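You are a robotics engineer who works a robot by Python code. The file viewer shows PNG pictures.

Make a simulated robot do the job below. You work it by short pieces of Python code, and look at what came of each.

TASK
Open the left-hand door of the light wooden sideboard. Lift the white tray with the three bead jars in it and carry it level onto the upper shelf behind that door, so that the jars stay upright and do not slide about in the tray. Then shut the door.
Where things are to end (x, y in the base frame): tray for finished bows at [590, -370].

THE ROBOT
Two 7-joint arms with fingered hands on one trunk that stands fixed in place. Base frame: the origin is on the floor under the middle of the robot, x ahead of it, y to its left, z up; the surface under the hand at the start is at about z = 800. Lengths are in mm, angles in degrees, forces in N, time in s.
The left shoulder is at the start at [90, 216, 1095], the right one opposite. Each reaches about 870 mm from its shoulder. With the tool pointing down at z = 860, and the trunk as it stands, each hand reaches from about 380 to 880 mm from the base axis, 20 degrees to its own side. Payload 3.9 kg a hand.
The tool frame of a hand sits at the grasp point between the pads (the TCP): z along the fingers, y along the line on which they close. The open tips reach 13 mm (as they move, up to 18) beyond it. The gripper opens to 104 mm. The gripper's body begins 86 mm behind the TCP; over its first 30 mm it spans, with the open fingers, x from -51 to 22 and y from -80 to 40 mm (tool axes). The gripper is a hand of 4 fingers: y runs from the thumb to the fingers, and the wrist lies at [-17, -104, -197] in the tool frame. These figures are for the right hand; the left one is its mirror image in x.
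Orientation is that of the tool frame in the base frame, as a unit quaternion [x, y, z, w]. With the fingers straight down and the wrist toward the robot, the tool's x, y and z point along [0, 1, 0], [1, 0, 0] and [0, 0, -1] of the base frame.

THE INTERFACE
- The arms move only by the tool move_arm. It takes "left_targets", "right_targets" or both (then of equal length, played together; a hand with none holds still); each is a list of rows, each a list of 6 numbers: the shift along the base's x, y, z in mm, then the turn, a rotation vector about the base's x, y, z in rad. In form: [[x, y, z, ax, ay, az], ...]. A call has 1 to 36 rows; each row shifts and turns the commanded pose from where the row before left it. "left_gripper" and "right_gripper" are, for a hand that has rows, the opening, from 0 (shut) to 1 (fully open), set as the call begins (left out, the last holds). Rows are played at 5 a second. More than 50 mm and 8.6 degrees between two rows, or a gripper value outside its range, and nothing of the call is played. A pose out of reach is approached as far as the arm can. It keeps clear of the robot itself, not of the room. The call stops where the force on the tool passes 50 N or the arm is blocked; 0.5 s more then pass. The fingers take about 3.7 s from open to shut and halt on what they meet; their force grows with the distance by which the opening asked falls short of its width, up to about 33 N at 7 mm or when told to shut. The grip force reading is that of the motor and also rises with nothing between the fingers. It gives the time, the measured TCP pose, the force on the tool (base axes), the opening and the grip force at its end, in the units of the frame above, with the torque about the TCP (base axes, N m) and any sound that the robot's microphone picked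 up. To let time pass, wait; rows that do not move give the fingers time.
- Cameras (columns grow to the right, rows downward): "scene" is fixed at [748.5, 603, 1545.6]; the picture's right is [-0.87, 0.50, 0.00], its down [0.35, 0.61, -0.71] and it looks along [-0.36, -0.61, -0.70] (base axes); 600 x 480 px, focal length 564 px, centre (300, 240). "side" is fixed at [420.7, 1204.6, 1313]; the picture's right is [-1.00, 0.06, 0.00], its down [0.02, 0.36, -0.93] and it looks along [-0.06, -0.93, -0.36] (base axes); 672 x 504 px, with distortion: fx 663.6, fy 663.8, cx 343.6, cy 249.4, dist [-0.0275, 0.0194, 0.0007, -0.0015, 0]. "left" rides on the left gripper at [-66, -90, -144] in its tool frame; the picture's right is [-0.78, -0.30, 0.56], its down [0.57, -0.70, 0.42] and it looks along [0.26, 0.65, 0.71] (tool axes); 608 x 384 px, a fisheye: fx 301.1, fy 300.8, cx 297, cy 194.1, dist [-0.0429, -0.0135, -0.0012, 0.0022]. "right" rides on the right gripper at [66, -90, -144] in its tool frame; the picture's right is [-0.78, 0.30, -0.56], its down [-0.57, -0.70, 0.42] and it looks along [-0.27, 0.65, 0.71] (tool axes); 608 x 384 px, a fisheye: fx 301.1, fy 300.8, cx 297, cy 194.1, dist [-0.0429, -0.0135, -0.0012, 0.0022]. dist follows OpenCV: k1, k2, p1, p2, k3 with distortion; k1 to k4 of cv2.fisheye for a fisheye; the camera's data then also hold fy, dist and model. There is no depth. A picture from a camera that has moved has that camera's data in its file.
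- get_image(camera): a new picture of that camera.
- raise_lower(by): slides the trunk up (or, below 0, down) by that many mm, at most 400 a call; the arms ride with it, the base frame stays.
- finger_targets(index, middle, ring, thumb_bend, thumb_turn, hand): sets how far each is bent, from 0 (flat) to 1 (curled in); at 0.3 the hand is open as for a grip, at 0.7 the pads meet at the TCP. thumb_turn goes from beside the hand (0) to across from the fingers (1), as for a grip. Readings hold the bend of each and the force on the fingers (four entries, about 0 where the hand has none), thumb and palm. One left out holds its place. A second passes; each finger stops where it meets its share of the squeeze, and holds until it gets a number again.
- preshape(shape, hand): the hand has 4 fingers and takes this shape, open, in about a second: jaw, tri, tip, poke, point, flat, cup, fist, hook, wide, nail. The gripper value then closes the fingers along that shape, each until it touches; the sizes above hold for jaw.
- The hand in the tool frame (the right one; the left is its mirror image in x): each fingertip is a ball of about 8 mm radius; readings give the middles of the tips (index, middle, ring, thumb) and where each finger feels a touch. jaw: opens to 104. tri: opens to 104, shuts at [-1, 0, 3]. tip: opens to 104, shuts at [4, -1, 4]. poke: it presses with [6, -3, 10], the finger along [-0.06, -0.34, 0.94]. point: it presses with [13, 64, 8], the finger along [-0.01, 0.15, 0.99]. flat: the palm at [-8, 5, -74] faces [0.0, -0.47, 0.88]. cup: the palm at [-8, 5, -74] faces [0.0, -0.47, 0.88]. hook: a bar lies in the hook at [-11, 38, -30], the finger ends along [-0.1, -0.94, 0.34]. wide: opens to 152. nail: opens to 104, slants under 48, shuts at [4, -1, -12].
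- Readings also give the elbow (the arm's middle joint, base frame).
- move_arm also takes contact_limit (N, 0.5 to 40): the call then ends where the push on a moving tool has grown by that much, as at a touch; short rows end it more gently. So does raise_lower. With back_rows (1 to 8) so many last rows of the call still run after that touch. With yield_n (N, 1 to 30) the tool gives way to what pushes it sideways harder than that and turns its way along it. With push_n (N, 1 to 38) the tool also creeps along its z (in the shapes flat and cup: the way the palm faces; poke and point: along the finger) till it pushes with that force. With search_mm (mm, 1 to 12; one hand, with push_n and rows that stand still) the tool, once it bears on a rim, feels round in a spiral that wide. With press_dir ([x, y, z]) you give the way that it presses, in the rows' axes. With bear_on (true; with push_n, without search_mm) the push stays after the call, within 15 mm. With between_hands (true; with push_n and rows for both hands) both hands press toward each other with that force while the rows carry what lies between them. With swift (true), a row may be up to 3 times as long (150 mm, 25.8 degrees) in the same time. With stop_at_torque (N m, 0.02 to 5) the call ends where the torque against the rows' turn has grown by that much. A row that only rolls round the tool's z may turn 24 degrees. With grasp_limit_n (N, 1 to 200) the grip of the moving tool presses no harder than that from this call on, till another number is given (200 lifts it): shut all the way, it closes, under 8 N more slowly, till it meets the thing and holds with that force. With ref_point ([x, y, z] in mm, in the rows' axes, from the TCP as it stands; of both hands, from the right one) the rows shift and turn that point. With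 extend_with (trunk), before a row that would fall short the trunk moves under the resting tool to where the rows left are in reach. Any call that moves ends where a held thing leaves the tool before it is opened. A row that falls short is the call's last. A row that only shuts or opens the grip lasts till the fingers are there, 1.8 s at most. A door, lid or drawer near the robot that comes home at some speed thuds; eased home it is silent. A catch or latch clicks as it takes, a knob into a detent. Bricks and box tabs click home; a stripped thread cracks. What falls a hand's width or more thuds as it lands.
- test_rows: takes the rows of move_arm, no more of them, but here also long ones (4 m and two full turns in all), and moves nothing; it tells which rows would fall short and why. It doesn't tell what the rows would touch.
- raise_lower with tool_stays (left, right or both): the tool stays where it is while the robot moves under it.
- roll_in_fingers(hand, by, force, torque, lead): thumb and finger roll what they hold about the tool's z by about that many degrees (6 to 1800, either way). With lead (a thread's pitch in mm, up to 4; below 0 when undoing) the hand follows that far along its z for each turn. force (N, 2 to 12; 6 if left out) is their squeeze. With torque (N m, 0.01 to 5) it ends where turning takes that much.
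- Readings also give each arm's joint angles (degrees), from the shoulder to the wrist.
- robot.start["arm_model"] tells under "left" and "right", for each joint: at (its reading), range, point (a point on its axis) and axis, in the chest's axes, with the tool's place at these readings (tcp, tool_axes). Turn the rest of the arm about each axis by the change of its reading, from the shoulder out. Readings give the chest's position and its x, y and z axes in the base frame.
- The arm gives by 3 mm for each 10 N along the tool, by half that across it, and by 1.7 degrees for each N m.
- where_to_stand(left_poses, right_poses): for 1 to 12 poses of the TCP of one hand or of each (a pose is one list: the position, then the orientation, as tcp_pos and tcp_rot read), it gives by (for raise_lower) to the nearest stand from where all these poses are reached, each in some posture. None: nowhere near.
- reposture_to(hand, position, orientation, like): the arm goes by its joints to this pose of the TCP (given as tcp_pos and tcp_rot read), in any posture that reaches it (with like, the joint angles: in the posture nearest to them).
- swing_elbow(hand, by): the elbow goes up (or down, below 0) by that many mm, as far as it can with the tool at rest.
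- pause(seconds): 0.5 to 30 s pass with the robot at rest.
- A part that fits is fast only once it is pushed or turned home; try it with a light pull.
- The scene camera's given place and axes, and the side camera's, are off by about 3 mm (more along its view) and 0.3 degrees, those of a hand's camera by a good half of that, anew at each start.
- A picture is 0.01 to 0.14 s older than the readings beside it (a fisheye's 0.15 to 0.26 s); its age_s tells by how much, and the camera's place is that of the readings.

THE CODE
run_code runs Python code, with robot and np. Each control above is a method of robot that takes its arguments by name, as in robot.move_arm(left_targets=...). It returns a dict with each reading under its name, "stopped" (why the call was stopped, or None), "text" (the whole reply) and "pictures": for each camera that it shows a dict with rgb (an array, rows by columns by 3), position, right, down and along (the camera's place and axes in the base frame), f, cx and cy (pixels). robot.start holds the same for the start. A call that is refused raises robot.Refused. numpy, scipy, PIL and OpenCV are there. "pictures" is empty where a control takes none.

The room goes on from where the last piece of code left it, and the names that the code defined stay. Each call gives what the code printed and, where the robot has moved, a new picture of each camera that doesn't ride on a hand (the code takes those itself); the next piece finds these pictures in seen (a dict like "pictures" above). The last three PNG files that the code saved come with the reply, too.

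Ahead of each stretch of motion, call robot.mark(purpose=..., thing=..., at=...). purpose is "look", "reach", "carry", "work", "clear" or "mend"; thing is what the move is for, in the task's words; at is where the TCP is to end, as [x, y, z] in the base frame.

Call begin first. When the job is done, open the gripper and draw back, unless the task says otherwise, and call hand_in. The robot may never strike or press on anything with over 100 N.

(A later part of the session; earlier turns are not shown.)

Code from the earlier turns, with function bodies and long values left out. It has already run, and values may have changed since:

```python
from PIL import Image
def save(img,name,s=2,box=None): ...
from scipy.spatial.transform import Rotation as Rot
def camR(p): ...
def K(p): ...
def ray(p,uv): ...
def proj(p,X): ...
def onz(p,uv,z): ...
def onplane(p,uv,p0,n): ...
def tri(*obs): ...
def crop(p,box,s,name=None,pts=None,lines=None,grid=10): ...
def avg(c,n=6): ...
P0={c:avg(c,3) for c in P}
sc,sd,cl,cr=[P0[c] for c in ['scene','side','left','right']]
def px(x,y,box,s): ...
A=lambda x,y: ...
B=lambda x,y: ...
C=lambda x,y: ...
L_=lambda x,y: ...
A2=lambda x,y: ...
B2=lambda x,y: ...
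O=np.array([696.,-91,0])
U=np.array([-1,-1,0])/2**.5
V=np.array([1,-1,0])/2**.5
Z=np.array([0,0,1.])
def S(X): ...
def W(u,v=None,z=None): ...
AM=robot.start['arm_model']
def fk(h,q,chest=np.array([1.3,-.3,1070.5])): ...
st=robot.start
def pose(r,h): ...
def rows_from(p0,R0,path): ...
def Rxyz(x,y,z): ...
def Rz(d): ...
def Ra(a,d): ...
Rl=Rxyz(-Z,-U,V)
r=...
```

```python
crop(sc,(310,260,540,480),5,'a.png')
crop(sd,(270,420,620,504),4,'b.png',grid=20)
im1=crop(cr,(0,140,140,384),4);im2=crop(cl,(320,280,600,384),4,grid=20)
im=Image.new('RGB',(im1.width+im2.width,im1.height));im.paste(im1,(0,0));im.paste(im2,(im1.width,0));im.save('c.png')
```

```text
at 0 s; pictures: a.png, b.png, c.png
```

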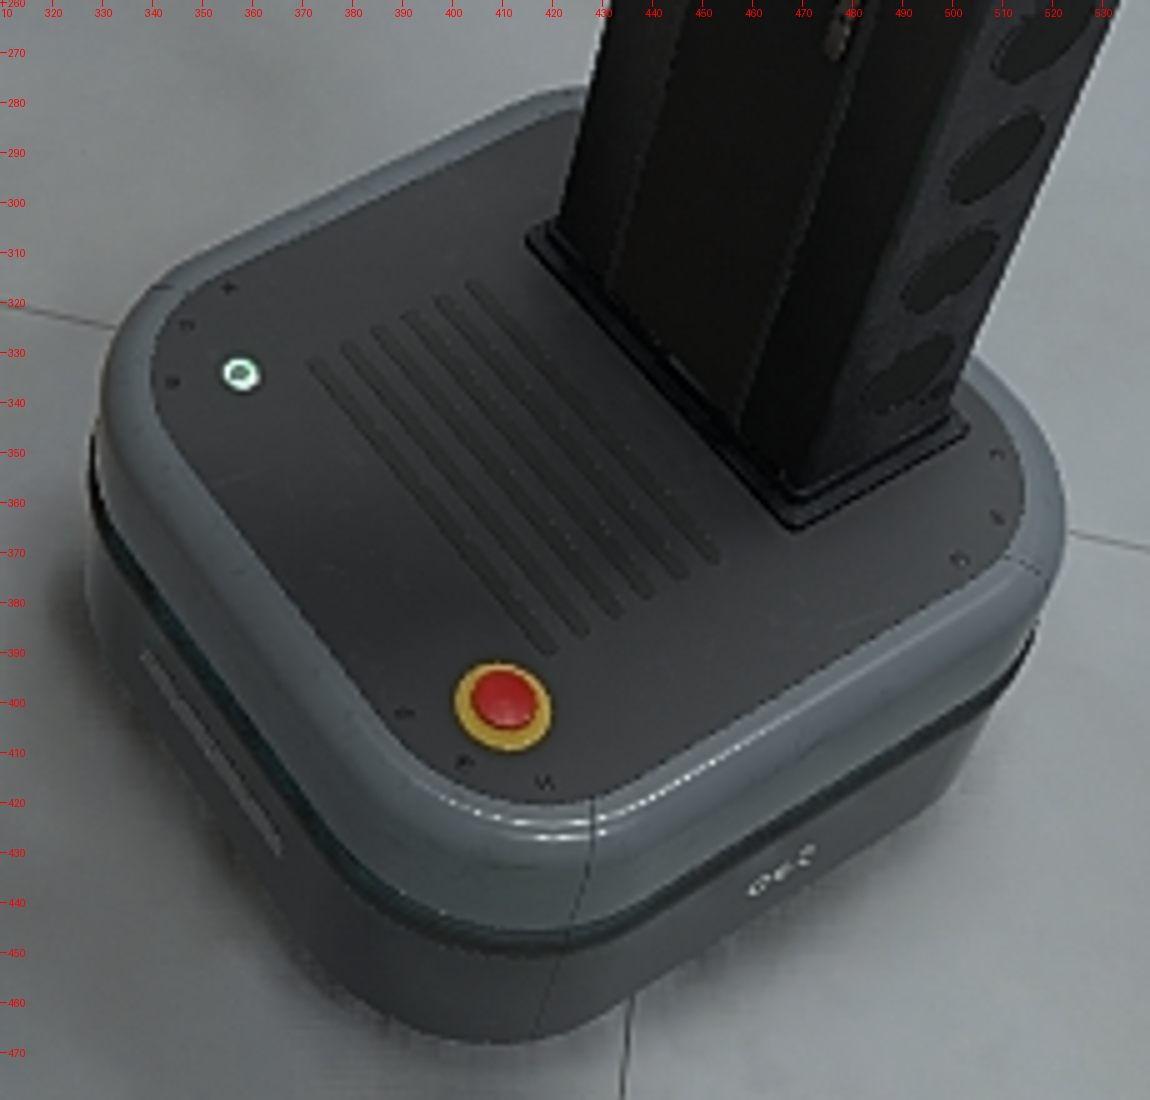

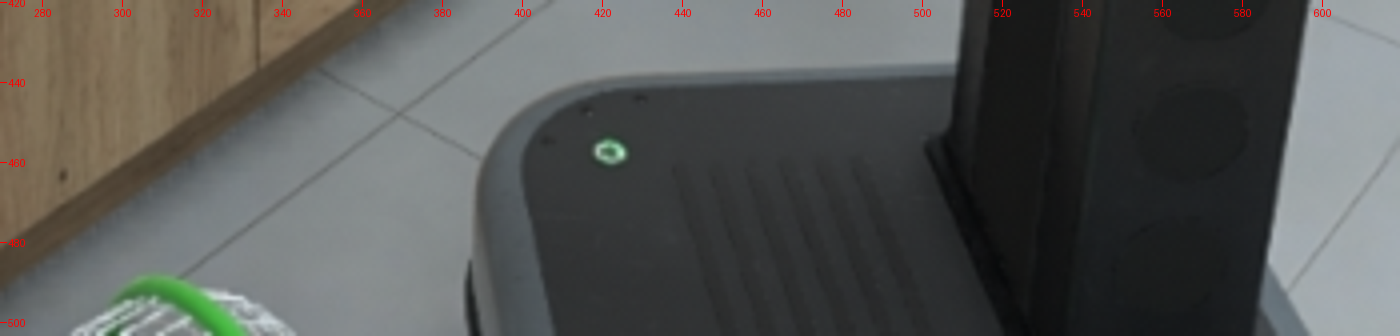

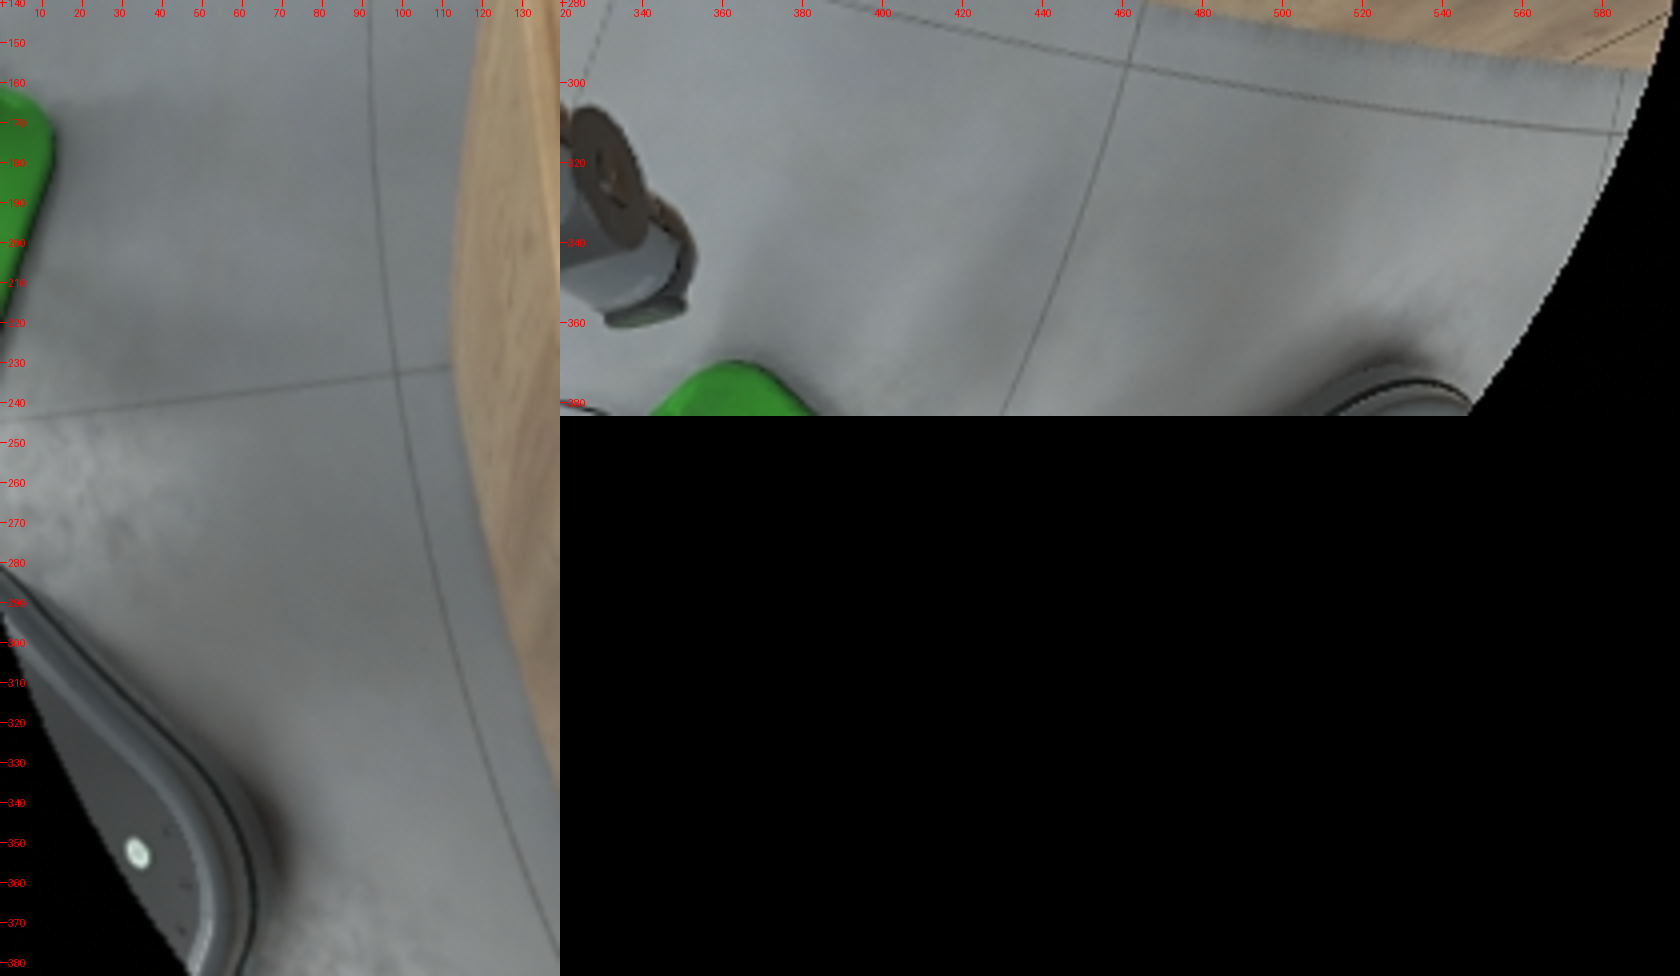

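```python
A3=lambda x,y:(sc,px(x,y,(310,260),5)); B3=lambda x,y:(sd,px(x,y,(270,420),4)); C3=lambda x,y:(cr,px(x,y,(0,140),4))
print(tri(A3(240,373),B3(609,152),C3(137,853)))
print(tri(A3(172,381),B3(547,141)))
for z in [250,257]:
    print('deck edge',z,[onz(*o,z) for o in [A3(190,455),A3(390,740),B3(530,230),B3(543,330),C3(70,730)]])
for z in [150,170,180,190,200]:
    print('bumper',z,[onz(*o,z) for o in [A3(125,560),A3(310,840),B3(470,320),C3(100,673),C3(160,730),A3(800,835)]])
print('tile cross',tri(A2(603,562),B3(398,114)))
```

```text
(array([ 148.46, -118.08,  255.71]), [2.8, 1.6, 1.5])
(array([ 183.24, -133.35,  254.12]), [2.7, 2.7])
deck edge 250 [array([196.94, -91.35, 250.  ]), array([203.79, 100.68, 250.  ]), array([206.86, -55.59, 250.  ]), array([211.24,  27.63, 250.  ]), array([190.4 , -29.47, 250.  ])]
deck edge 257 [array([199.92, -87.6 , 257.  ]), array([206.73, 103.39, 257.  ]), array([208.27, -47.3 , 257.  ]), array([212.62,  35.38, 257.  ]), array([191.93, -31.69, 257.  ])]
bumper 150 [array([ 225.52, -104.31,  150.  ]), array([232.48,  87.39, 150.  ]), array([235.38, -94.58, 150.  ]), array([233.8 ,  -1.74, 150.  ]), array([234.39, -71.74, 150.  ]), array([  7.33, 214.52, 150.  ])]
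bumper 170 [array([233.02, -94.18, 170.  ]), array([239.88,  94.78, 170.  ]), array([238.57, -72.23, 170.  ]), array([236.86,  -7.98, 170.  ]), array([237.44, -76.57, 170.  ]), array([ 17.95, 220.09, 170.  ])]
bumper 180 [array([236.77, -89.11, 180.  ]), array([243.58,  98.47, 180.  ]), array([240.16, -61.06, 180.  ]), array([238.39, -11.1 , 180.  ]), array([238.96, -78.98, 180.  ]), array([ 23.26, 222.87, 180.  ])]
bumper 190 [array([240.51, -84.04, 190.  ]), array([247.27, 102.16, 190.  ]), array([241.76, -49.89, 190.  ]), array([239.92, -14.22, 190.  ]), array([240.49, -81.39, 190.  ]), array([ 28.57, 225.66, 190.  ])]
bumper 200 [array([244.26, -78.97, 200.  ]), array([250.97, 105.86, 200.  ]), array([243.35, -38.72, 200.  ]), array([241.45, -17.33, 200.  ]), array([242.02, -83.8 , 200.  ]), array([ 33.88, 228.44, 200.  ])]
tile cross (array([ 238.99, -484.63,    6.65]), [2.5, 2.5])
at 0 s; pictures: none, as the robot has not moved
```

```python
from scipy.spatial.transform import Slerp
HINGE=W(10,15,0); BAR=W(452,-29,0)
def door_pose(th,phi,psi,z=680,deep=6,hinge=None,bar=None):
    hinge=HINGE if hinge is None else hinge; bar=BAR if bar is None else bar
    R=Rz(psi-th)*Ra(U,-phi)*Rl
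    b=hinge+Rz(-th).apply(bar-hinge)
    return b+Rz(psi-th).apply(V)*deep+Z*z,R
for phi in [20,35,45]:
  for psi in [-35,-20,0]:
    p,R=door_pose(0,phi,psi)
    path=[(p-Rz(psi).apply(V)*45+Z*20,R),(p,R)]+[door_pose(t,phi,psi) for t in range(10,91,10)]
    r=robot.test_rows(left_targets=rows_from(*pose(st,'left'),path))
    print(phi,psi,r['text'].split('\n')[0])
    r=robot.where_to_stand(left_poses=[list(map(float,np.r_[p,R.as_quat()])) for p,R in path])
    print('    ',r['text'])
```

```text
20 -35 left hand would fall short: row 1, 2, 3, 4, 5, 6, 7, 8, 9, 10, 11 (row 1: the arm would meet the robot's body; short by 93.0 mm and 11.0 degrees; another posture of the arm reaches the last pose; with extend_with the robot looks for a place from which the rows are in reach)
     by: -300.0
20 -20 left hand would fall short: row 1, 2, 3, 4, 5, 6, 7, 8, 9, 10, 11 (row 1: the arm would meet the robot's body; short by 85.0 mm and 10.0 degrees; another posture of the arm reaches the last pose; with extend_with the robot looks for a place from which the rows are in reach)
     by: None
20 0 left hand would fall short: row 1, 2, 3, 4, 5, 6, 7, 8, 9, 10, 11 (row 1: the arm would meet the robot's body; short by 119.0 mm and 17.0 degrees; another posture of the arm reaches the last pose; with extend_with the robot looks for a place from which the rows are in reach)
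     by: None
35 -35 left hand would fall short: row 1, 2, 3, 4, 5, 6, 7, 8, 9, 10, 11 (row 1: the arm would meet the robot's body; short by 26.0 mm and 2.0 degrees; another posture of the arm reaches the last pose; with extend_with the robot looks for a place from which the rows are in reach)
     by: -200.0
35 -20 left hand would fall short: row 1, 2, 3, 4, 5, 6, 7, 8, 9, 10, 11 (row 1: the arm would meet the robot's body; short by 48.0 mm and 5.0 degrees; another posture of the arm reaches the last pose; with extend_with the robot looks for a place from which the rows are in reach)
     by: None
35 0 left hand would fall short: row 1, 2, 3, 4, 5, 6, 7, 8, 9, 10, 11 (row 1: the arm would meet the robot's body; short by 120.0 mm and 14.0 degrees; another posture of the arm reaches the last pose; with extend_with the robot looks for a place from which the rows are in reach)
     by: None
45 -35 left hand would fall short: row 2, 3, 4, 5, 6, 7, 8, 9, 10, 11 (row 2: the arm would meet the robot's body; short by 46.0 mm and 0.0 degrees; another posture of the arm reaches the last pose; with extend_with the robot looks for a place from which the rows are in reach)
     by: None
45 -20 left hand would fall short: row 1, 2, 3, 5, 6, 7, 8, 9, 10, 11 (row 1: the arm would meet the robot's body; short by 42.0 mm and 4.0 degrees; another posture of the arm reaches the last pose; with extend_with the robot looks for a place from which the rows are in reach)
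     by: None
45 0 left hand would fall short: row 1, 2, 3, 4, 6, 7, 8, 9, 10, 11 (row 1: the arm would meet the robot's body; short by 128.0 mm and 14.0 degrees; another posture of the arm reaches the last pose; with extend_with the robot looks for a place from which the rows are in reach)
     by: None
at 0 s; pictures: scene, side
```

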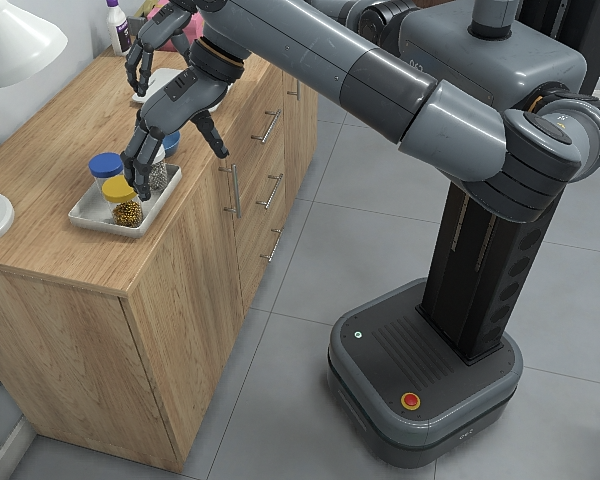

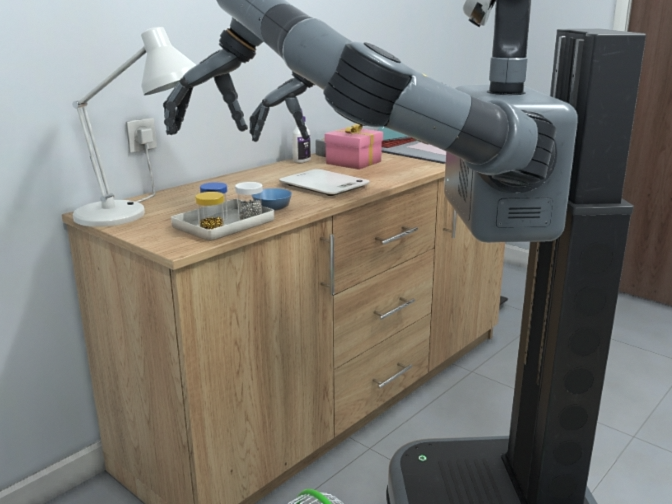

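```python
import time,os
print(os.cpu_count())
print('chest side face',[onplane(sd,uv,[0,y,0],[0,1,0]) for y in [150,170] for uv in [(472,235),(566,235),(520,242),(577,110),(520,98)]])
print('chest front',[onplane(sd,uv,[0,-150,0],[0,1,0]) for uv in [(445,195),(458,88)]])
print('column',[onz(*A3(x,y),257) for x,y in [(555,235),(800,495),(950,412)]])
print('lamp shade',tri((sd,(197,66)),(sc,(67,40))))
print('lamp base',onz(*L_(307,240),820),S(onz(*L_(307,240),820)))
print('bowl',tri(B(731,204),C(680,1000)),S(tri(B(731,204),C(680,1000))[0]))
print('fan base',[onz(cl,uv,25) for uv in [(342,383),(357,371),(371,372),(384,383)]],[onz(cr,uv,25) for uv in [(0,160),(12,170),(13,183),(0,221)]])
try:
    import numba; print('numba')
except Exception as e: print(e)
```

```text
2
chest side face [array([137.36, 150.  , 930.13]), array([-28.59, 150.  , 926.73]), array([ 51.89, 150.  , 915.51]), array([ -21.01,  150.  , 1141.88]), array([  75.2 ,  150.  , 1161.48]), array([142.73, 170.  , 937.4 ]), array([-20.07, 170.  , 934.06]), array([ 58.88, 170.  , 923.05]), array([ -12.64,  170.  , 1145.13]), array([  81.75,  170.  , 1164.35])]
chest front [array([ 122.02, -150.  ,  913.72]), array([ 107.33, -150.  , 1139.08])]
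column [array([ -66.89, -107.85,  257.  ]), array([-68.75,  97.31, 257.  ]), array([-176.6,   98.1,  257. ])]
lamp shade (array([ 645.26, -252.12, 1174.  ]), [2.4, 2.4])
lamp base [ 904.98 -404.88  820.  ] [ 74.17 369.72 820.  ]
bowl (array([ 506.59, -443.7 ,  838.05]), [1.8, 1.8]) [383.33 115.47 838.05]
fan base [array([569.36, 541.88,  25.  ]), array([595.44, 456.35,  25.  ]), array([565.21, 400.46,  25.  ]), array([494.3 , 367.35,  25.  ])] [array([568.93, 536.9 ,  25.  ]), array([585.63, 439.96,  25.  ]), array([551.15, 389.17,  25.  ]), array([393.72, 328.84,  25.  ])]
No module named 'numba'
at 0 s; pictures: none, as the robot has not moved
```

```python
Rr=Rxyz(Z,U,V)   # x up, y toward the free edge
def door_pose2(th,phi,psi,base,z=690,deep=6):
    R=Rz(psi-th)*Ra(U,-phi)*base
    b=HINGE+Rz(-th).apply(BAR-HINGE)
    return b+Rz(psi-th).apply(V)*deep+Z*z,R
def rod(a,t):
    Kk=np.array([[0,-a[2],a[1]],[a[2],0,-a[0]],[-a[1],a[0],0]])
    return np.eye(3)+np.sin(t)[:,None,None]*Kk+(1-np.cos(t))[:,None,None]*(Kk@Kk)
def fkb(h,Q,cz=1070.5):
    m=AM[h];n=len(Q);R=np.tile(np.eye(3),(n,1,1));t=np.zeros((n,3));pts=[];axs=[];ch=np.array([0.5,0,cz])
    for i in range(7):
        p=np.array(m['point'][i]);a=np.array(m['axis'][i]);a=a/np.linalg.norm(a)
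        pts.append(R@p+t+ch);axs.append(R@a)
        Ri=rod(a,np.radians(Q[:,i]-m['at'][i]))
        t=t+np.einsum('nij,nj->ni',R,p-Ri@p);R=R@Ri
    return R@np.array(m['tcp'])+t+ch,R@np.array(m['tool_axes']).T,np.stack(pts,1),np.stack(axs,1)
def ikb(h,Q,p,R,cz=1070.5,it=60):
    rg=np.array(AM[h]['range']);Q=Q.copy();Rm=R.as_matrix()
    for k in range(it):
        P_,R_,pts,axs=fkb(h,Q,cz)
        e=np.c_[(p-P_)/300,Rot.from_matrix(Rm@R_.transpose(0,2,1)).as_rotvec()]
        J=np.concatenate([np.cross(axs,P_[:,None]-pts)/300,axs],2).transpose(0,2,1)
        dq=np.einsum('nij,ni->nj',J,np.linalg.solve(J@J.transpose(0,2,1)+1e-3*np.eye(6),e[...,None])[...,0])
        dq/=np.maximum(1,np.abs(dq).max(1,keepdims=True)/.4)
        Q=np.clip(Q+np.degrees(dq),rg[:,0],rg[:,1])
    return Q,np.linalg.norm(e,axis=1)<3e-3
def boxd(X,lo,hi):
    q=np.maximum(np.array(lo)-X,X-np.array(hi)); return np.linalg.norm(np.maximum(q,0),axis=-1)+np.minimum(q.max(-1),0)
def selfclear(h,Q,cz=1070.5):
    P_,R_,pts,axs=fkb(h,Q,cz)
    s=np.linspace(0,1,6)[None,:,None]
    seg=lambda a,b:a[:,None]*(1-s)+b[:,None]*s
    X=np.concatenate([seg(.5*(pts[:,2]+pts[:,3]),pts[:,3]),seg(pts[:,3],pts[:,4]),seg(pts[:,4],pts[:,5]),seg(pts[:,5],.5*(P_+pts[:,6]))],1)
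    d=np.minimum(boxd(X,[-30,-160,cz-155],[135,160,cz+90]),boxd(X,[-180,-105,0],[-60,105,1300]))
    return d.min(1)-48
def sols(h,p,R,cz=1070.5,n=300):
    rg=np.array(AM[h]['range']);Q=np.random.uniform(rg[:,0],rg[:,1],(n,7))
    Q,ok=ikb(h,Q,p,R,cz);return Q[ok]
def margin(h,Q):
    rg=np.array(AM[h]['range']);return np.minimum(Q-rg[:,0],rg[:,1]-Q).min(1)
t0=time.time()
for h in ['left','right']:
 for bn,base in [('yHinge',Rl),('yEdge',Rr)]:
  for phi in [45]:
    print(h,bn,phi)
    for psi in [-60,-30,0,30,60,90]:
        out=[]
        for th in [0,15,30,45,60,75,90]:
            Q=sols(h,*door_pose2(th,phi,psi,base),n=100)
            out.append(int(np.minimum(margin(h,Q),selfclear(h,Q)).max()) if len(Q) else None)
        print('   ',psi,out)
print(time.time()-t0)
```

```text
left yHinge 45
    -60 [13, 35, 36, 27, 39, 45, 23]
    -30 [0, 26, 27, 21, 26, 44, 38]
    0 [None, 4, 35, 16, 13, 32, 55]
    30 [None, None, 12, 25, 11, 21, 40]
    60 [None, None, -29, 20, 19, 12, 30]
    90 [None, None, None, 3, 17, 16, 17]
left yEdge 45
    -60 [None, 4, 24, 30, 25, 22, 20]
    -30 [5, 26, 40, 41, 33, 24, 19]
    0 [14, 34, 47, 40, 42, 29, 17]
    30 [7, 30, 33, 27, 33, 44, 25]
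    60 [None, 18, 27, 17, 21, 37, 41]
    90 [None, 1, 26, 15, 12, 26, 48]
right yHinge 45
    -60 [21, 17, 15, 20, 14, None, None]
    -30 [13, 13, 20, 17, 10, None, None]
    0 [21, 7, 14, 14, 6, None, None]
    30 [30, 11, 6, 21, 10, 2, None]
    60 [33, 21, 8, 11, 26, 6, None]
    90 [47, 27, 12, 7, 19, 24, 9]
right yEdge 45
    -60 [17, 24, 33, 34, 46, 43, 27]
    -30 [20, 23, 29, 28, 29, 22, None]
    0 [19, 16, 21, 30, 21, None, None]
    30 [20, 11, 21, 23, 10, None, None]
    60 [16, 10, 15, 17, 6, None, None]
    90 [27, 9, 10, 11, 5, None, None]
6.839078664779663
at 0 s; pictures: none, as the robot has not moved
```

```python
for bn,base,psis in [('yHinge',Rl,[-45,-55,-65]),('yEdge',Rr,[-10,10,30])]:
 for phi in [25,35,45]:
  for psi in psis:
    p,R=door_pose2(0,phi,psi,base)
    p0,R0=pose(st,'left')
    path=[(p-Rz(psi).apply(V)*45+Z*20,R),(p,R)]+[door_pose2(t,phi,psi,base) for t in range(10,91,10)]
    r=robot.test_rows(left_targets=rows_from(p0,R0,path))
    print(bn,phi,psi,r['text'].split('\n')[0][:190])
```

```text
yHinge 25 -45 left hand would fall short: row 1, 2, 3, 4, 5, 6, 7, 8, 9, 10, 11 (row 1: the arm would meet the robot's body; short by 89.0 mm and 10.0 degrees; another posture of the arm reaches the last 
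yHinge 25 -55 left hand would fall short: row 1, 2, 11 (row 1: joint 5 at its end (1 is at the shoulder); short by 102.0 mm and 12.0 degrees; another posture of the arm reaches the last pose; with extend_
yHinge 25 -65 left hand would fall short: row 10, 11 (row 10: joint 3, 5 at its end (1 is at the shoulder); short by 17.0 mm and 2.0 degrees; another posture of the arm reaches the last pose; with extend_
yHinge 35 -45 left hand would fall short: row 1, 2, 3, 4, 5, 6, 7, 8, 9, 10, 11 (row 1: the arm would meet the robot's body; short by 25.0 mm and 2.0 degrees; another posture of the arm reaches the last p
yHinge 35 -55 left hand would fall short: row 1, 2, 3, 4, 5, 6, 7, 8, 9, 10, 11 (row 1: joint 5 at its end (1 is at the shoulder); short by 57.0 mm and 6.0 degrees; another posture of the arm reaches the 
yHinge 35 -65 left hand would fall short: row 10, 11 (row 10: joint 3, 5 at its end (1 is at the shoulder); short by 28.0 mm and 4.0 degrees; another posture of the arm reaches the last pose; with extend_
yHinge 45 -45 left hand would fall short: row 2, 4, 5, 6, 7, 8, 9, 10, 11 (row 2: the arm would meet the robot's body; short by 14.0 mm and 0.0 degrees; another posture of the arm reaches the last pose; w
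yHinge 45 -55 left hand would fall short: row 3, 4, 5, 6, 7, 8, 9, 10, 11 (row 3: the arm would meet the robot's body; short by 22.0 mm and 3.0 degrees; another posture of the arm reaches the last pose; w
yHinge 45 -65 left hand would fall short: row 10, 11 (row 10: joint 3, 5 at its end (1 is at the shoulder); short by 37.0 mm and 5.0 degrees; another posture of the arm reaches the last pose; with extend_
yEdge 25 -10 left hand would fall short: row 1, 2, 3, 4, 5, 6, 7, 8, 9, 10, 11 (row 1: joint 5, 7 at its end (1 is at the shoulder); short by 220.0 mm and 56.0 degrees; another posture of the arm reaches
yEdge 25 10 left hand would fall short: row 1, 2, 3, 4, 5, 6, 7, 8, 9, 10, 11 (row 1: the arm would meet the robot's body; short by 183.0 mm and 41.0 degrees; another posture of the arm reaches the last
yEdge 25 30 left hand would fall short: row 1, 2, 3, 4, 5, 6, 7, 8, 9, 10, 11 (row 1: the arm would meet the robot's body; short by 122.0 mm and 24.0 degrees; another posture of the arm reaches the last
yEdge 35 -10 left hand would fall short: row 2, 3, 4, 5, 6, 7, 8, 9, 10, 11 (row 2: the arm would meet the robot's body; short by 3.0 mm and 0.0 degrees; another posture of the arm reaches the last pose;
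yEdge 35 10 left hand would fall short: row 1, 3, 4, 5, 6, 7, 8, 9, 10, 11 (row 1: joint 5 at its end (1 is at the shoulder); short by 133.0 mm and 29.0 degrees; another posture of the arm reaches the l
yEdge 35 30 left hand would fall short: row 1, 2, 3, 4, 5, 6, 7, 8, 9, 10, 11 (row 1: the arm would meet the robot's body; short by 63.0 mm and 12.0 degrees; another posture of the arm reaches the last 
yEdge 45 -10 left hand would fall short: row 1, 2, 3, 5, 6, 7, 8, 9, 10, 11 (row 1: the arm would meet the robot's body; short by 14.0 mm and 3.0 degrees; another posture of the arm reaches the last pose
yEdge 45 10 left hand would fall short: row 2, 5, 6, 7, 8, 9, 10, 11 (row 2: the arm would meet the robot's body; short by 36.0 mm and 0.0 degrees; another posture of the arm reaches the last pose; with
yEdge 45 30 left hand would fall short: row 2, 5, 6, 7, 8, 9, 10, 11 (row 2: the arm would meet the robot's body; short by 43.0 mm and 0.0 degrees; another posture of the arm reaches the last pose; with
at 0 s; pictures: scene, side
```

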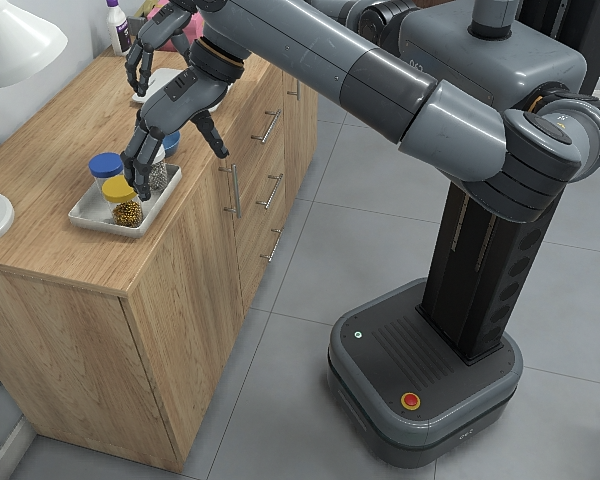

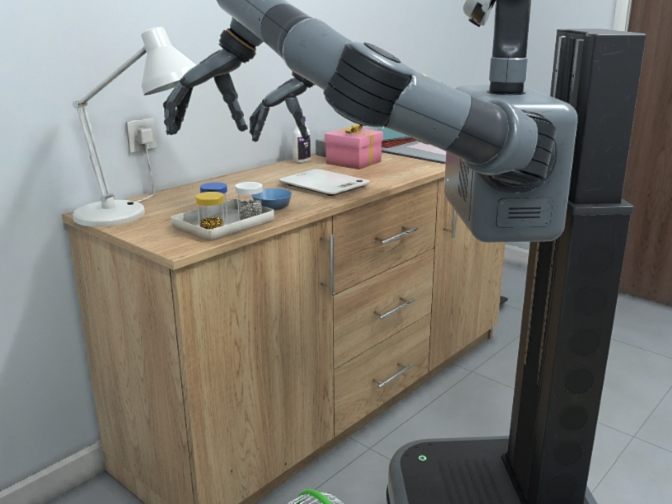

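```python
def show(h,p,R,cz=1070.5,k=4,n=300):
    Q=sols(h,p,R,cz,n)
    if not len(Q): print('  none');return
    c=selfclear(h,Q,cz);m=margin(h,Q);pts=fkb(h,Q,cz)[2]
    for sg in [1,-1]:
        I=np.where((np.sign(Q[:,5])==sg)&(c>0))[0]
        if not len(I): continue
        I=I[np.argsort(pts[I,3,2])]
        for i in I[np.unique(np.linspace(0,len(I)-1,k).astype(int))]:
            print('  ',Q[i].round(),'elb',pts[i,3].round(),'wr',pts[i,5].round(),'clr',int(c[i]),'mar',int(m[i]))
for th in [0,30,60,90]:
    print(th);show('left',*door_pose2(th,35,-55,Rl))
```

```text
0
   [ 50.  -8. -98.  66. -22. -35. 157.] elb [275. 124. 879.] wr [ 282. -210.  789.] clr 27 mar 14
   [  62.   -9. -107.   66.  -18.  -37.  172.] elb [303. 110. 918.] wr [ 282. -210.  789.] clr 47 mar 0
   [  75.  -12. -117.   67.  -14.  -39. -172.] elb [319.  86. 965.] wr [ 282. -210.  789.] clr 58 mar 0
   [ 101.  -23. -136.   68.   -5.  -39. -138.] elb [ 298.   17. 1051.] wr [ 282. -210.  789.] clr 43 mar 0
30
   [ -15.    4.  -37.  101. -125.   57.  172.] elb [ 18. 226. 784.] wr [287.  13. 789.] clr 25 mar 0
   [  13.   27.  -60.  101. -109.   32. -167.] elb [154. 327. 811.] wr [287.  13. 789.] clr 86 mar 4
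   [  60.   33.  -95.  109. -164.   10.  -69.] elb [335. 312. 957.] wr [287.  13. 789.] clr 118 mar 0
   [ 125.  -23. -139.  115.  148.   70.   56.] elb [ 271.   -9. 1138.] wr [287.  13. 789.] clr 23 mar 0
   [-14.   7. -51. 117.  39. -57.  16.] elb [ 14. 233. 785.] wr [287.  13. 789.] clr 30 mar 26
   [ 24.  33. -82. 117.  26. -23.  68.] elb [199. 348. 839.] wr [287.  13. 789.] clr 101 mar 27
   [  51.   34. -102.  103.  -56.   -7.  172.] elb [303. 330. 918.] wr [287.  13. 789.] clr 115 mar 0
   [ 100.    7. -140.  100.  -63.  -45. -127.] elb [ 371.  140. 1096.] wr [287.  13. 789.] clr 90 mar 6
60
   [  -8.   -1.    0.   95. -122.  115.  140.] elb [ 60. 221. 780.] wr [403. 203. 789.] clr 21 mar 0
   [ 12.  47. -47.  95. -70.  71. 145.] elb [149. 418. 868.] wr [403. 203. 789.] clr 144 mar 27
   [ 43.  62. -90. 100. -36.  49. 127.] elb [239. 444. 972.] wr [403. 203. 789.] clr 166 mar 43
   [  90.   47. -147.  112.   33.   42.   76.] elb [ 350.  348. 1103.] wr [403. 203. 789.] clr 140 mar 0
   [  -9.    1.  -10.  115.   66. -115.  -17.] elb [ 51. 221. 781.] wr [403. 203. 789.] clr 22 mar 0
   [ 12.  50. -42. 116. 105. -69. -14.] elb [148. 429. 879.] wr [403. 203. 789.] clr 150 mar 27
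   [  88.   47. -128.  103. -164.  -42.  -75.] elb [ 352.  344. 1101.] wr [403. 203. 789.] clr 140 mar 0
   [  99.   31. -147.   97. -135.  -53.  -94.] elb [ 376.  261. 1127.] wr [403. 202. 789.] clr 116 mar 0
90
   [ 43.  39. -54.  41. -74. 115. 105.] elb [285. 360. 917.] wr [598. 309. 789.] clr 124 mar 0
   [  61.   45. -104.   46.  -33.  102.   96.] elb [319. 367. 982.] wr [598. 309. 789.] clr 140 mar 13
   [ 81.  -4. 136.  65.  72. 115.  51.] elb [ 362.  157. 1002.] wr [598. 309. 789.] clr 83 mar 0
   [  78.   39. -147.   52.    1.   95.   82.] elb [ 355.  328. 1037.] wr [598. 309. 789.] clr 134 mar 0
   [  40.   40.  -43.   65.  110. -115.  -51.] elb [275. 371. 916.] wr [598. 309. 789.] clr 128 mar 0
   [  40.   41.  -44.   65.  111. -115.  -51.] elb [276. 371. 916.] wr [598. 309. 789.] clr 128 mar 0
   [  53.   47.  -70.   63.  129. -105.  -58.] elb [305. 379. 969.] wr [598. 309. 789.] clr 142 mar 10
   [  77.   41. -118.   56.  164.  -95.  -76.] elb [ 356.  328. 1039.] wr [598. 309. 789.] clr 135 mar 0
at 0 s; pictures: none, as the robot has not moved
```

```python
for th in [0,30,60,85]:
    print(th);show('left',*door_pose2(th,35,5,Rr))
Rdown=Rxyz([0,1,0],[1,0,0],[0,0,-1])
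def Rtray(al): return Ra(U,al)*Rz(-45)*Rdown
print(Rtray(25).as_matrix())
for h in ['right','left']:
  for nm,p in [('pick',W(217,29,815)),('out',W(272,-190,840)),('low',W(272,-190,590)),('in',W(272,47,565))]:
    print(h,nm);show(h,p,Rtray(25),k=3)
```

```text
0
   [  43.  -11.  -69.   59. -122.   21.   88.] elb [256. 118. 865.] wr [ 312. -217.  816.] clr 13 mar 12
   [  67.   -9.  -89.   59. -126.   10.  128.] elb [317. 101. 946.] wr [ 312. -217.  816.] clr 56 mar 14
   [  79.  -10.  -95.   64. -154.   10.  172.] elb [328.  79. 994.] wr [ 312. -217.  816.] clr 64 mar 0
   [ 103.  -19. -113.   71.  164.   22. -112.] elb [ 304.   19. 1073.] wr [ 312. -217.  817.] clr 47 mar 0
   [ 38. -11. -82.  73.  19. -24. -48.] elb [236. 123. 849.] wr [ 312. -217.  816.] clr 0 mar 12
   [ 53.  -8. -94.  70.   3. -16. -12.] elb [285. 122. 890.] wr [ 312. -217.  816.] clr 34 mar 15
   [  65.   -8. -103.   65.  -21.  -11.   28.] elb [311. 110. 930.] wr [ 312. -217.  816.] clr 52 mar 14
   [ 107.  -23. -133.   58.  -56.  -24.  125.] elb [ 294.    9. 1075.] wr [ 312. -217.  817.] clr 40 mar 0
30
   [  -6.    4.  -40.   99. -119.   77.   32.] elb [ 62. 226. 780.] wr [310.  -8. 816.] clr 27 mar 27
   [ 29.  29. -73.  99. -85.  40.  41.] elb [230. 323. 845.] wr [310.  -8. 816.] clr 90 mar 44
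   [  58.   32. -104.  104.  -36.   13.   13.] elb [327. 312. 942.] wr [310.  -8. 816.] clr 115 mar 39
   [ 116.   -2. -135.  119.  112.   48.  -86.] elb [ 338.   77. 1157.] wr [310.  -8. 816.] clr 67 mar 11
   [  -6.    7.  -51.  118.   54.  -77. -127.] elb [ 57. 234. 780.] wr [310.  -8. 816.] clr 32 mar 25
   [ 55.  34. -97. 121.  73. -16. -94.] elb [320. 323. 938.] wr [310.  -8. 816.] clr 118 mar 22
   [  83.   24. -108.  107. -164.   -9.  166.] elb [ 378.  238. 1049.] wr [310.  -8. 816.] clr 112 mar 0
   [ 120.  -11. -144.   97.  -79.  -56.  122.] elb [ 314.   39. 1155.] wr [310.  -8. 816.] clr 50 mar 2
60
   [  2.  23. -22.  96. -99. 115.   7.] elb [106. 327. 801.] wr [412. 173. 816.] clr 85 mar 0
   [ 12.  41. -40.  97. -81.  98.   7.] elb [152. 394. 849.] wr [412. 173. 816.] clr 128 mar 17
   [ 42.  59. -82. 100. -52.  72.  -4.] elb [245. 436. 962.] wr [412. 173. 816.] clr 161 mar 43
   [  94.   45. -147.  109.    6.   52.  -47.] elb [ 356.  333. 1121.] wr [412. 173. 817.] clr 135 mar 0
   [  -0.   24.  -24.  118.   90. -115. -151.] elb [ 97. 331. 802.] wr [412. 173. 816.] clr 88 mar 0
   [  32.   58.  -60.  118.  119.  -77. -160.] elb [219. 441. 940.] wr [412. 173. 816.] clr 161 mar 11
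   [  83.   54. -114.  112.  159.  -53.  171.] elb [ 335.  376. 1091.] wr [412. 173. 816.] clr 149 mar 1
   [ 106.   25. -147.  102. -151.  -59.  133.] elb [ 374.  219. 1156.] wr [412. 173. 816.] clr 102 mar 0
85
   [ 46.  51. -71.  64. -69. 115. -34.] elb [277. 404. 957.] wr [558. 268. 816.] clr 148 mar 0
   [  83.  -22.  122.   85.   64.  115. -110.] elb [326.  74. 997.] wr [558. 268. 816.] clr 58 mar 0
   [  74.   52. -119.   67.  -38.   98.  -46.] elb [ 328.  382. 1046.] wr [558. 268. 816.] clr 150 mar 16
   [  88.   43. -147.   70.  -17.   91.  -58.] elb [ 357.  335. 1090.] wr [558. 268. 816.] clr 137 mar 0
   [  44.   53.  -60.   85.  118. -115.  169.] elb [270. 412. 959.] wr [558. 268. 816.] clr 152 mar 0
   [  53.   55.  -73.   85.  124. -109.  165.] elb [288. 411. 990.] wr [558. 268. 816.] clr 155 mar 5
   [  90.  -14.  147.   64. -121. -108.   97.] elb [ 347.   96. 1024.] wr [558. 268. 816.] clr 72 mar 0
   [  92.   40. -136.   77.  164.  -90.  138.] elb [ 367.  307. 1106.] wr [558. 268. 816.] clr 130 mar 0
[[ 0.71  0.64  0.3 ]
 [ 0.71 -0.64 -0.3 ]
 [ 0.    0.42 -0.91]]
right pick
   [   6.    6.   -5.  125.  141.   86. -140.] elb [ 130. -249.  787.] wr [ 425. -151.  949.] clr 37 mar 18
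   [  50.   65.  -56.  118. -164.  103.  -81.] elb [ 259. -447. 1019.] wr [ 425. -151.  949.] clr 170 mar 0
   [ 123.   42. -142.  110. -122.   71.  -36.] elb [ 327. -275. 1253.] wr [ 425. -151.  949.] clr 100 mar 4
   [  6.  -1. -16. 110. -52. -81.  55.] elb [ 129. -208.  786.] wr [ 425. -151.  949.] clr 14 mar 21
   [  34.   57.  -58.  120.   -2. -105.  104.] elb [ 228. -437.  943.] wr [ 425. -151.  949.] clr 159 mar 10
   [ 117.   52. -147.  127.   41.  -80.  157.] elb [ 319. -335. 1229.] wr [ 425. -151.  949.] clr 121 mar 0
right out
   [ 105.   39. -106.  134. -116.  115.  -21.] elb [ 361. -275. 1182.] wr [232. -35. 974.] clr 48 mar 0
   [ 105.   39. -106.  134. -116.  115.  -21.] elb [ 361. -275. 1183.] wr [232. -35. 974.] clr 48 mar 0
   [ 145.   13. -129.  132.  -89.   73.  -10.] elb [ 260. -103. 1308.] wr [232. -35. 974.] clr 48 mar 12
   [  -5.   12.  -56.  132.  -67. -113.   68.] elb [  58. -260.  782.] wr [232. -35. 974.] clr 1 mar 2
   [  -3.   14.  -57.  133.  -65. -115.   69.] elb [  68. -268.  783.] wr [232. -35. 974.] clr 3 mar 0
   [  -3.   14.  -57.  133.  -65. -115.   69.] elb [  68. -268.  783.] wr [232. -35. 974.] clr 3 mar 0
right low
   [-18.  17. -45. 117. 118.  88. -93.] elb [  -5. -286.  796.] wr [232. -35. 724.] clr 60 mar 26
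   [  60.   27. -109.  104. -159.  115.  -28.] elb [ 333. -286.  939.] wr [232. -35. 724.] clr 107 mar 0
   [  98.  -15. -147.   95. -103.   77.    4.] elb [ 329.  -54. 1052.] wr [232. -35. 724.] clr 63 mar 0
   [-13.  19. -57.  97. -60. -91. 109.] elb [  17. -293.  793.] wr [232. -35. 724.] clr 66 mar 23
   [  14.   33.  -85.  102.  -31. -111.  128.] elb [ 146. -355.  822.] wr [232. -35. 724.] clr 104 mar 3
   [  85.    7. -144.  115.   54.  -98. -165.] elb [ 369. -167. 1020.] wr [232. -35. 724.] clr 91 mar 2
right in
   [  -8.    1.   -1.   97.  129.   50. -116.] elb [  58. -231.  780.] wr [ 399. -203.  699.] clr 27 mar 24
   [  64.   46. -111.   87. -164.   81.  -40.] elb [ 323. -367.  994.] wr [ 399. -203.  699.] clr 142 mar 0
   [  84.   23. -147.   81. -137.   68.  -16.] elb [ 376. -246. 1040.] wr [ 399. -203.  699.] clr 112 mar 0
   [ -6.   2. -10.  78. -68. -49.  91.] elb [  67. -226.  780.] wr [ 399. -203.  699.] clr 25 mar 24
   [ 13.  41. -59.  84. -28. -76. 118.] elb [ 151. -392.  847.] wr [ 399. -203.  699.] clr 127 mar 38
   [  70.   43. -138.   93.   18.  -79.  165.] elb [ 336. -354. 1008.] wr [ 399. -203.  699.] clr 139 mar 6
left pick
   [  42.   -3.  -35.   78. -163.   48. -172.] elb [279. 163. 868.] wr [ 449. -127.  949.] clr 30 mar 0
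   [  63.   12.  -58.   77. -153.   42. -143.] elb [350. 203. 955.] wr [ 449. -127.  949.] clr 85 mar 11
   [ 130.   -5. -128.   78. -161.   24.  -30.] elb [ 296.   42. 1209.] wr [ 449. -127.  949.] clr 39 mar 2
   [ 36. -10. -48.  81.   0. -49.  24.] elb [244. 135. 849.] wr [ 449. -127.  949.] clr 3 mar 13
   [ 82.  17. -96.  85.   9. -36.  93.] elb [ 376.  202. 1035.] wr [ 449. -127.  949.] clr 102 mar 40
   [ 130.   -6. -147.   77.  -20.  -24. -163.] elb [ 300.   46. 1208.] wr [ 449. -128.  949.] clr 41 mar 0
left out
   [  54.   35.  -64.  132. -164.   68. -121.] elb [324. 327. 948.] wr [256. -11. 974.] clr 72 mar 0
   [  95.   36.  -90.  131. -160.   63.  -83.] elb [ 373.  272. 1133.] wr [256. -11. 974.] clr 72 mar 4
   [ 159.   -0. -117.  129. -160.   53.   -7.] elb [ 185.   32. 1310.] wr [256. -11. 974.] clr 31 mar 4
   [ -0.   4. -64. 130. -17. -67.  17.] elb [ 82. 216. 780.] wr [256. -11. 974.] clr 7 mar 13
   [ 54.  35. -88. 134.  -7. -68.  77.] elb [318. 328. 938.] wr [256. -11. 974.] clr 72 mar 10
   [ 155.    4. -139.  132.   -7.  -54. -172.] elb [ 217.   57. 1312.] wr [256. -11. 974.] clr 40 mar 0
left low
   [ -12.    8.  -41.   96. -164.   21.  160.] elb [ 28. 242. 784.] wr [256. -11. 724.] clr 35 mar 0
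   [  15.   25.  -65.  103.  164.   33. -134.] elb [165. 314. 810.] wr [256. -11. 724.] clr 78 mar 0
   [  69.   16. -113.  103.  163.   60.  -68.] elb [355. 220. 966.] wr [256. -11. 724.] clr 94 mar 1
   [-10.  10. -60.  93. -36. -21.  37.] elb [ 34. 246. 783.] wr [256. -11. 724.] clr 39 mar 32
   [ 22.  25. -87.  92. -47. -36.  88.] elb [191. 312. 819.] wr [256. -11. 724.] clr 78 mar 48
   [  89.   -2. -147.   95.  -17.  -67.  158.] elb [ 357.  119. 1028.] wr [255. -12. 724.] clr 81 mar 0
left in
  none
at 0 s; pictures: none, as the robot has not moved
```

```python
def pl(p,R): return list(map(float,np.r_[p,R.as_quat()]))
for phi in [10,20,35]:
  for psi in [-45,-55]:
    p,R=door_pose2(0,phi,psi,Rl)
    path=[(p-Rz(psi).apply(V)*45+Z*20,R),(p,R)]+[door_pose2(t,phi,psi,Rl) for t in [10,20,30,40,50,60,70,80,85]]
    print(phi,psi,robot.where_to_stand(left_poses=[pl(*x) for x in path])['text'])
for cz,phi in [(920,25),(870,20)]:
  print('CZ',cz)
  for th in [0,15,30,60,85]:
    print(th);show('left',*door_pose2(th,phi,-50,Rl,z=675),cz=cz,k=4)
```

```text
10 -45 by: -200.0
10 -55 by: -300.0
20 -45 by: -200.0
20 -55 by: -200.0
35 -45 by: -200.0
35 -55 by: -100.0
CZ 920
0
   [ 125.  -15. -107.   85. -163.   48.   29.] elb [ 281.    8. 1017.] wr [ 268. -202.  743.] clr 31 mar 0
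   [ 126.  -15. -108.   85. -163.   48.   30.] elb [ 277.    5. 1020.] wr [ 268. -202.  743.] clr 28 mar 1
   [ 128.  -16. -108.   85. -162.   48.   32.] elb [ 270.   -0. 1023.] wr [ 268. -202.  743.] clr 23 mar 1
   [ 41.  -7. -82.  85. -21. -45. 140.] elb [252. 140. 702.] wr [ 268. -202.  743.] clr 12 mar 16
   [ 69.  -2. -98.  86. -14. -50. 172.] elb [335. 132. 804.] wr [ 268. -202.  743.] clr 67 mar 0
   [  84.   -2. -106.   87.  -10.  -51. -172.] elb [351. 110. 867.] wr [ 268. -202.  743.] clr 78 mar 0
   [ 126.  -15. -126.   88.    1.  -49. -125.] elb [ 287.   12. 1016.] wr [ 268. -202.  743.] clr 33 mar 8
15
   [   2.   -1.  -50.  108. -152.   43. -132.] elb [ 98. 197. 632.] wr [258. -87. 743.] clr 11 mar 11
   [  13.    6.  -54.  109. -154.   41. -117.] elb [153. 225. 641.] wr [258. -87. 743.] clr 25 mar 9
   [  34.   15.  -64.  110. -161.   38.  -87.] elb [252. 254. 690.] wr [258. -87. 743.] clr 55 mar 3
   [  42.   17.  -68.  111. -164.   37.  -75.] elb [284. 257. 717.] wr [258. -87. 743.] clr 69 mar 0
   [ -0.  -1. -68. 114.   2. -44.  71.] elb [ 79. 189. 632.] wr [258. -87. 743.] clr 7 mar 21
   [ 29.  14. -81. 112.  -9. -38. 116.] elb [224. 250. 672.] wr [258. -87. 743.] clr 45 mar 31
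   [  80.   18. -109.  109.  -27.  -42. -172.] elb [374. 211. 872.] wr [258. -87. 743.] clr 76 mar 0
   [ 137.   -9. -134.  108.  -23.  -58. -105.] elb [ 270.   22. 1070.] wr [258. -87. 743.] clr 24 mar 13
30
   [  -4.   15.  -42.  118. -121.   53. -157.] elb [ 71. 277. 635.] wr [278.  26. 743.] clr 57 mar 14
   [  32.   38.  -65.  119. -117.   24. -126.] elb [238. 366. 725.] wr [278.  26. 743.] clr 97 mar 24
   [  66.   43.  -86.  127. -164.   17.  -52.] elb [340. 347. 858.] wr [278.  26. 743.] clr 97 mar 0
   [ 131.    5. -128.  134.  145.   65.   53.] elb [ 307.   82. 1088.] wr [278.  26. 743.] clr 51 mar 10
   [-11.   9. -54. 134.  36. -61.  38.] elb [ 28. 245. 633.] wr [278.  26. 743.] clr 31 mar 9
   [ 30.  39. -79. 133.  17. -26.  93.] elb [224. 370. 717.] wr [278.  26. 743.] clr 77 mar 11
   [  67.   43. -104.  121.  -52.  -16. -172.] elb [338. 347. 851.] wr [278.  26. 743.] clr 97 mar 0
   [ 126.    7. -142.  118.  -55.  -61. -109.] elb [ 328.  105. 1073.] wr [278.  26. 743.] clr 61 mar 5
60
   [  -4.    6.   -3.  108. -100.  115.  171.] elb [ 80. 251. 631.] wr [402. 219. 743.] clr 39 mar 0
   [ 19.  63. -49. 112. -50.  64. 157.] elb [167. 465. 788.] wr [402. 219. 743.] clr 157 mar 14
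   [ 56.  76. -95. 118. -20.  49. 133.] elb [231. 472. 904.] wr [402. 219. 743.] clr 157 mar 25
   [ 102.   64. -147.  125.   22.   48.   97.] elb [ 299.  403. 1022.] wr [402. 219. 743.] clr 150 mar 0
   [  -6.    6.   -5.  130.   89. -115.   13.] elb [ 69. 252. 631.] wr [402. 219. 743.] clr 39 mar 0
   [ 17.  64. -34. 129. 127. -64.  -1.] elb [161. 470. 793.] wr [402. 219. 743.] clr 157 mar 14
   [ 70.  77. -91. 125. 164. -47. -31.] elb [252. 460. 946.] wr [402. 219. 743.] clr 157 mar 0
   [ 115.   46. -147.  112. -138.  -58.  -79.] elb [ 336.  309. 1068.] wr [402. 219. 743.] clr 115 mar 0
85
   [ 35.  51. -43.  70. -56. 115. 139.] elb [244. 417. 781.] wr [568. 314. 743.] clr 149 mar 0
   [ 42.  57. -57.  72. -47. 110. 134.] elb [253. 431. 815.] wr [568. 314. 743.] clr 159 mar 5
   [  77.   64. -114.   77.  -17.   96.  114.] elb [299. 421. 932.] wr [568. 314. 743.] clr 163 mar 18
   [  96.   55. -147.   80.    2.   94.   99.] elb [331. 372. 991.] wr [568. 314. 743.] clr 144 mar 0
   [  32.   51.  -29.   88.  130. -115.  -18.] elb [236. 423. 781.] wr [568. 314. 743.] clr 151 mar 0
   [  32.   51.  -29.   88.  130. -115.  -18.] elb [236. 423. 781.] wr [568. 314. 743.] clr 151 mar 0
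   [  58.   65.  -70.   86.  150. -101.  -36.] elb [275. 438. 888.] wr [568. 314. 743.] clr 168 mar 13
   [  80.   64. -100.   84.  164.  -95.  -49.] elb [306. 413. 950.] wr [568. 314. 743.] clr 160 mar 0
CZ 870
0
   [ 132.  -11. -106.   90. -164.   50.   37.] elb [ 270.   12. 1002.] wr [ 268. -197.  726.] clr 24 mar 0
   [ 139.  -14. -108.   89. -162.   49.   45.] elb [ 243.   -5. 1013.] wr [ 268. -197.  726.] clr 7 mar 1
   [ 38.  -7. -78.  89. -22. -45. 137.] elb [244. 138. 647.] wr [ 268. -197.  726.] clr 6 mar 15
   [ 69.   0. -93.  91. -15. -50. 172.] elb [340. 140. 758.] wr [ 268. -197.  726.] clr 71 mar 0
   [  84.    1. -101.   92.  -12.  -52. -172.] elb [358. 123. 824.] wr [ 268. -197.  726.] clr 82 mar 0
   [ 136.  -13. -125.   93.    0.  -50. -114.] elb [ 262.    7. 1007.] wr [ 268. -197.  726.] clr 18 mar 10
15
   [   1.   -3.  -49.  111. -150.   46. -132.] elb [ 94. 184. 583.] wr [260. -83. 726.] clr 3 mar 13
   [   6.   -0.  -50.  112. -151.   45. -125.] elb [120. 199. 584.] wr [260. -83. 726.] clr 11 mar 13
   [  37.   16.  -62.  114. -159.   38.  -82.] elb [267. 255. 651.] wr [260. -83. 726.] clr 61 mar 5
   [  48.   19.  -68.  115. -164.   38.  -64.] elb [310. 259. 696.] wr [260. -83. 727.] clr 76 mar 0
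   [  2.  -2. -68. 118.   4. -46.  75.] elb [ 89. 184. 583.] wr [260. -83. 726.] clr 4 mar 20
   [ 38.  16. -82. 116. -11. -38. 129.] elb [264. 255. 649.] wr [260. -83. 726.] clr 61 mar 27
   [  80.   21. -104.  113.  -27.  -41. -172.] elb [375. 227. 826.] wr [260. -83. 726.] clr 76 mar 0
   [ 142.   -4. -132.  112.  -25.  -60. -100.] elb [ 261.   35. 1051.] wr [260. -83. 726.] clr 27 mar 15
30
   [ -10.    5.  -37.  122. -123.   64. -158.] elb [ 42. 229. 581.] wr [281.  30. 726.] clr 28 mar 13
   [  52.   45.  -73.  124. -125.   14.  -96.] elb [303. 372. 756.] wr [281.  30. 726.] clr 90 mar 19
   [  70.   46.  -83.  131. -164.   15.  -44.] elb [341. 355. 831.] wr [281.  30. 726.] clr 90 mar 0
   [ 133.   14. -125.  138.  141.   63.   56.] elb [ 309.  120. 1064.] wr [281.  30. 726.] clr 58 mar 5
   [-13.   4. -52. 138.  37. -67.  40.] elb [ 22. 218. 583.] wr [281.  30. 726.] clr 13 mar 6
   [ 47.  45. -88. 133.  -6. -17. 133.] elb [284. 377. 732.] wr [281.  30. 726.] clr 90 mar 11
   [  65.   46.  -98.  125.  -49.  -13. -172.] elb [330. 362. 803.] wr [281.  30. 726.] clr 90 mar 0
   [ 146.   -4. -146.  122.  -49.  -76.  -90.] elb [ 249.   38. 1068.] wr [281.  30. 726.] clr 28 mar 1
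60
   [ 10.  51. -31. 113. -59.  77. 172.] elb [142. 434. 683.] wr [407. 221. 726.] clr 149 mar 0
   [ 29.  71. -57. 117. -36.  61. 156.] elb [186. 479. 785.] wr [407. 221. 726.] clr 149 mar 16
   [  72.   80. -109.  123.   -8.   51.  130.] elb [238. 468. 901.] wr [407. 221. 726.] clr 149 mar 20
   [ 107.   69. -147.  127.   19.   53.  106.] elb [281. 414. 989.] wr [407. 221. 726.] clr 149 mar 0
   [  -2.    6.   -2.  132.   97. -115.   24.] elb [ 87. 254. 582.] wr [407. 221. 726.] clr 41 mar 0
   [ 10.  55. -21. 131. 126. -73.  10.] elb [143. 452. 705.] wr [407. 221. 726.] clr 149 mar 12
   [ 105.   69. -125.  120. -164.  -53.  -51.] elb [285. 408. 991.] wr [407. 221. 726.] clr 149 mar 0
   [ 120.   51. -147.  115. -140.  -63.  -71.] elb [ 317.  322. 1043.] wr [407. 221. 726.] clr 115 mar 0
85
   [ 40.  56. -49.  74. -45. 115. 145.] elb [251. 429. 759.] wr [574. 314. 726.] clr 158 mar 0
   [ 49.  63. -67.  76. -35. 110. 138.] elb [262. 440. 803.] wr [574. 314. 726.] clr 167 mar 5
   [  83.   66. -119.   80.  -12.  101.  118.] elb [298. 420. 908.] wr [574. 314. 726.] clr 162 mar 14
   [ 100.   57. -147.   82.    3.  100.  104.] elb [324. 376. 960.] wr [574. 314. 726.] clr 144 mar 0
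   [  37.   56.  -31.   89.  141. -115.  -12.] elb [245. 433. 758.] wr [574. 314. 726.] clr 159 mar 0
   [  56.   66.  -61.   88.  153. -106.  -26.] elb [268. 444. 836.] wr [574. 314. 726.] clr 170 mar 8
   [ 108.   46. -146.   78. -164. -102.  -67.] elb [346. 316. 988.] wr [574. 314. 726.] clr 122 mar 0
   [ 108.   45. -147.   78. -163. -102.  -68.] elb [348. 313. 988.] wr [574. 314. 726.] clr 121 mar 0
at 0 s; pictures: scene, side
```

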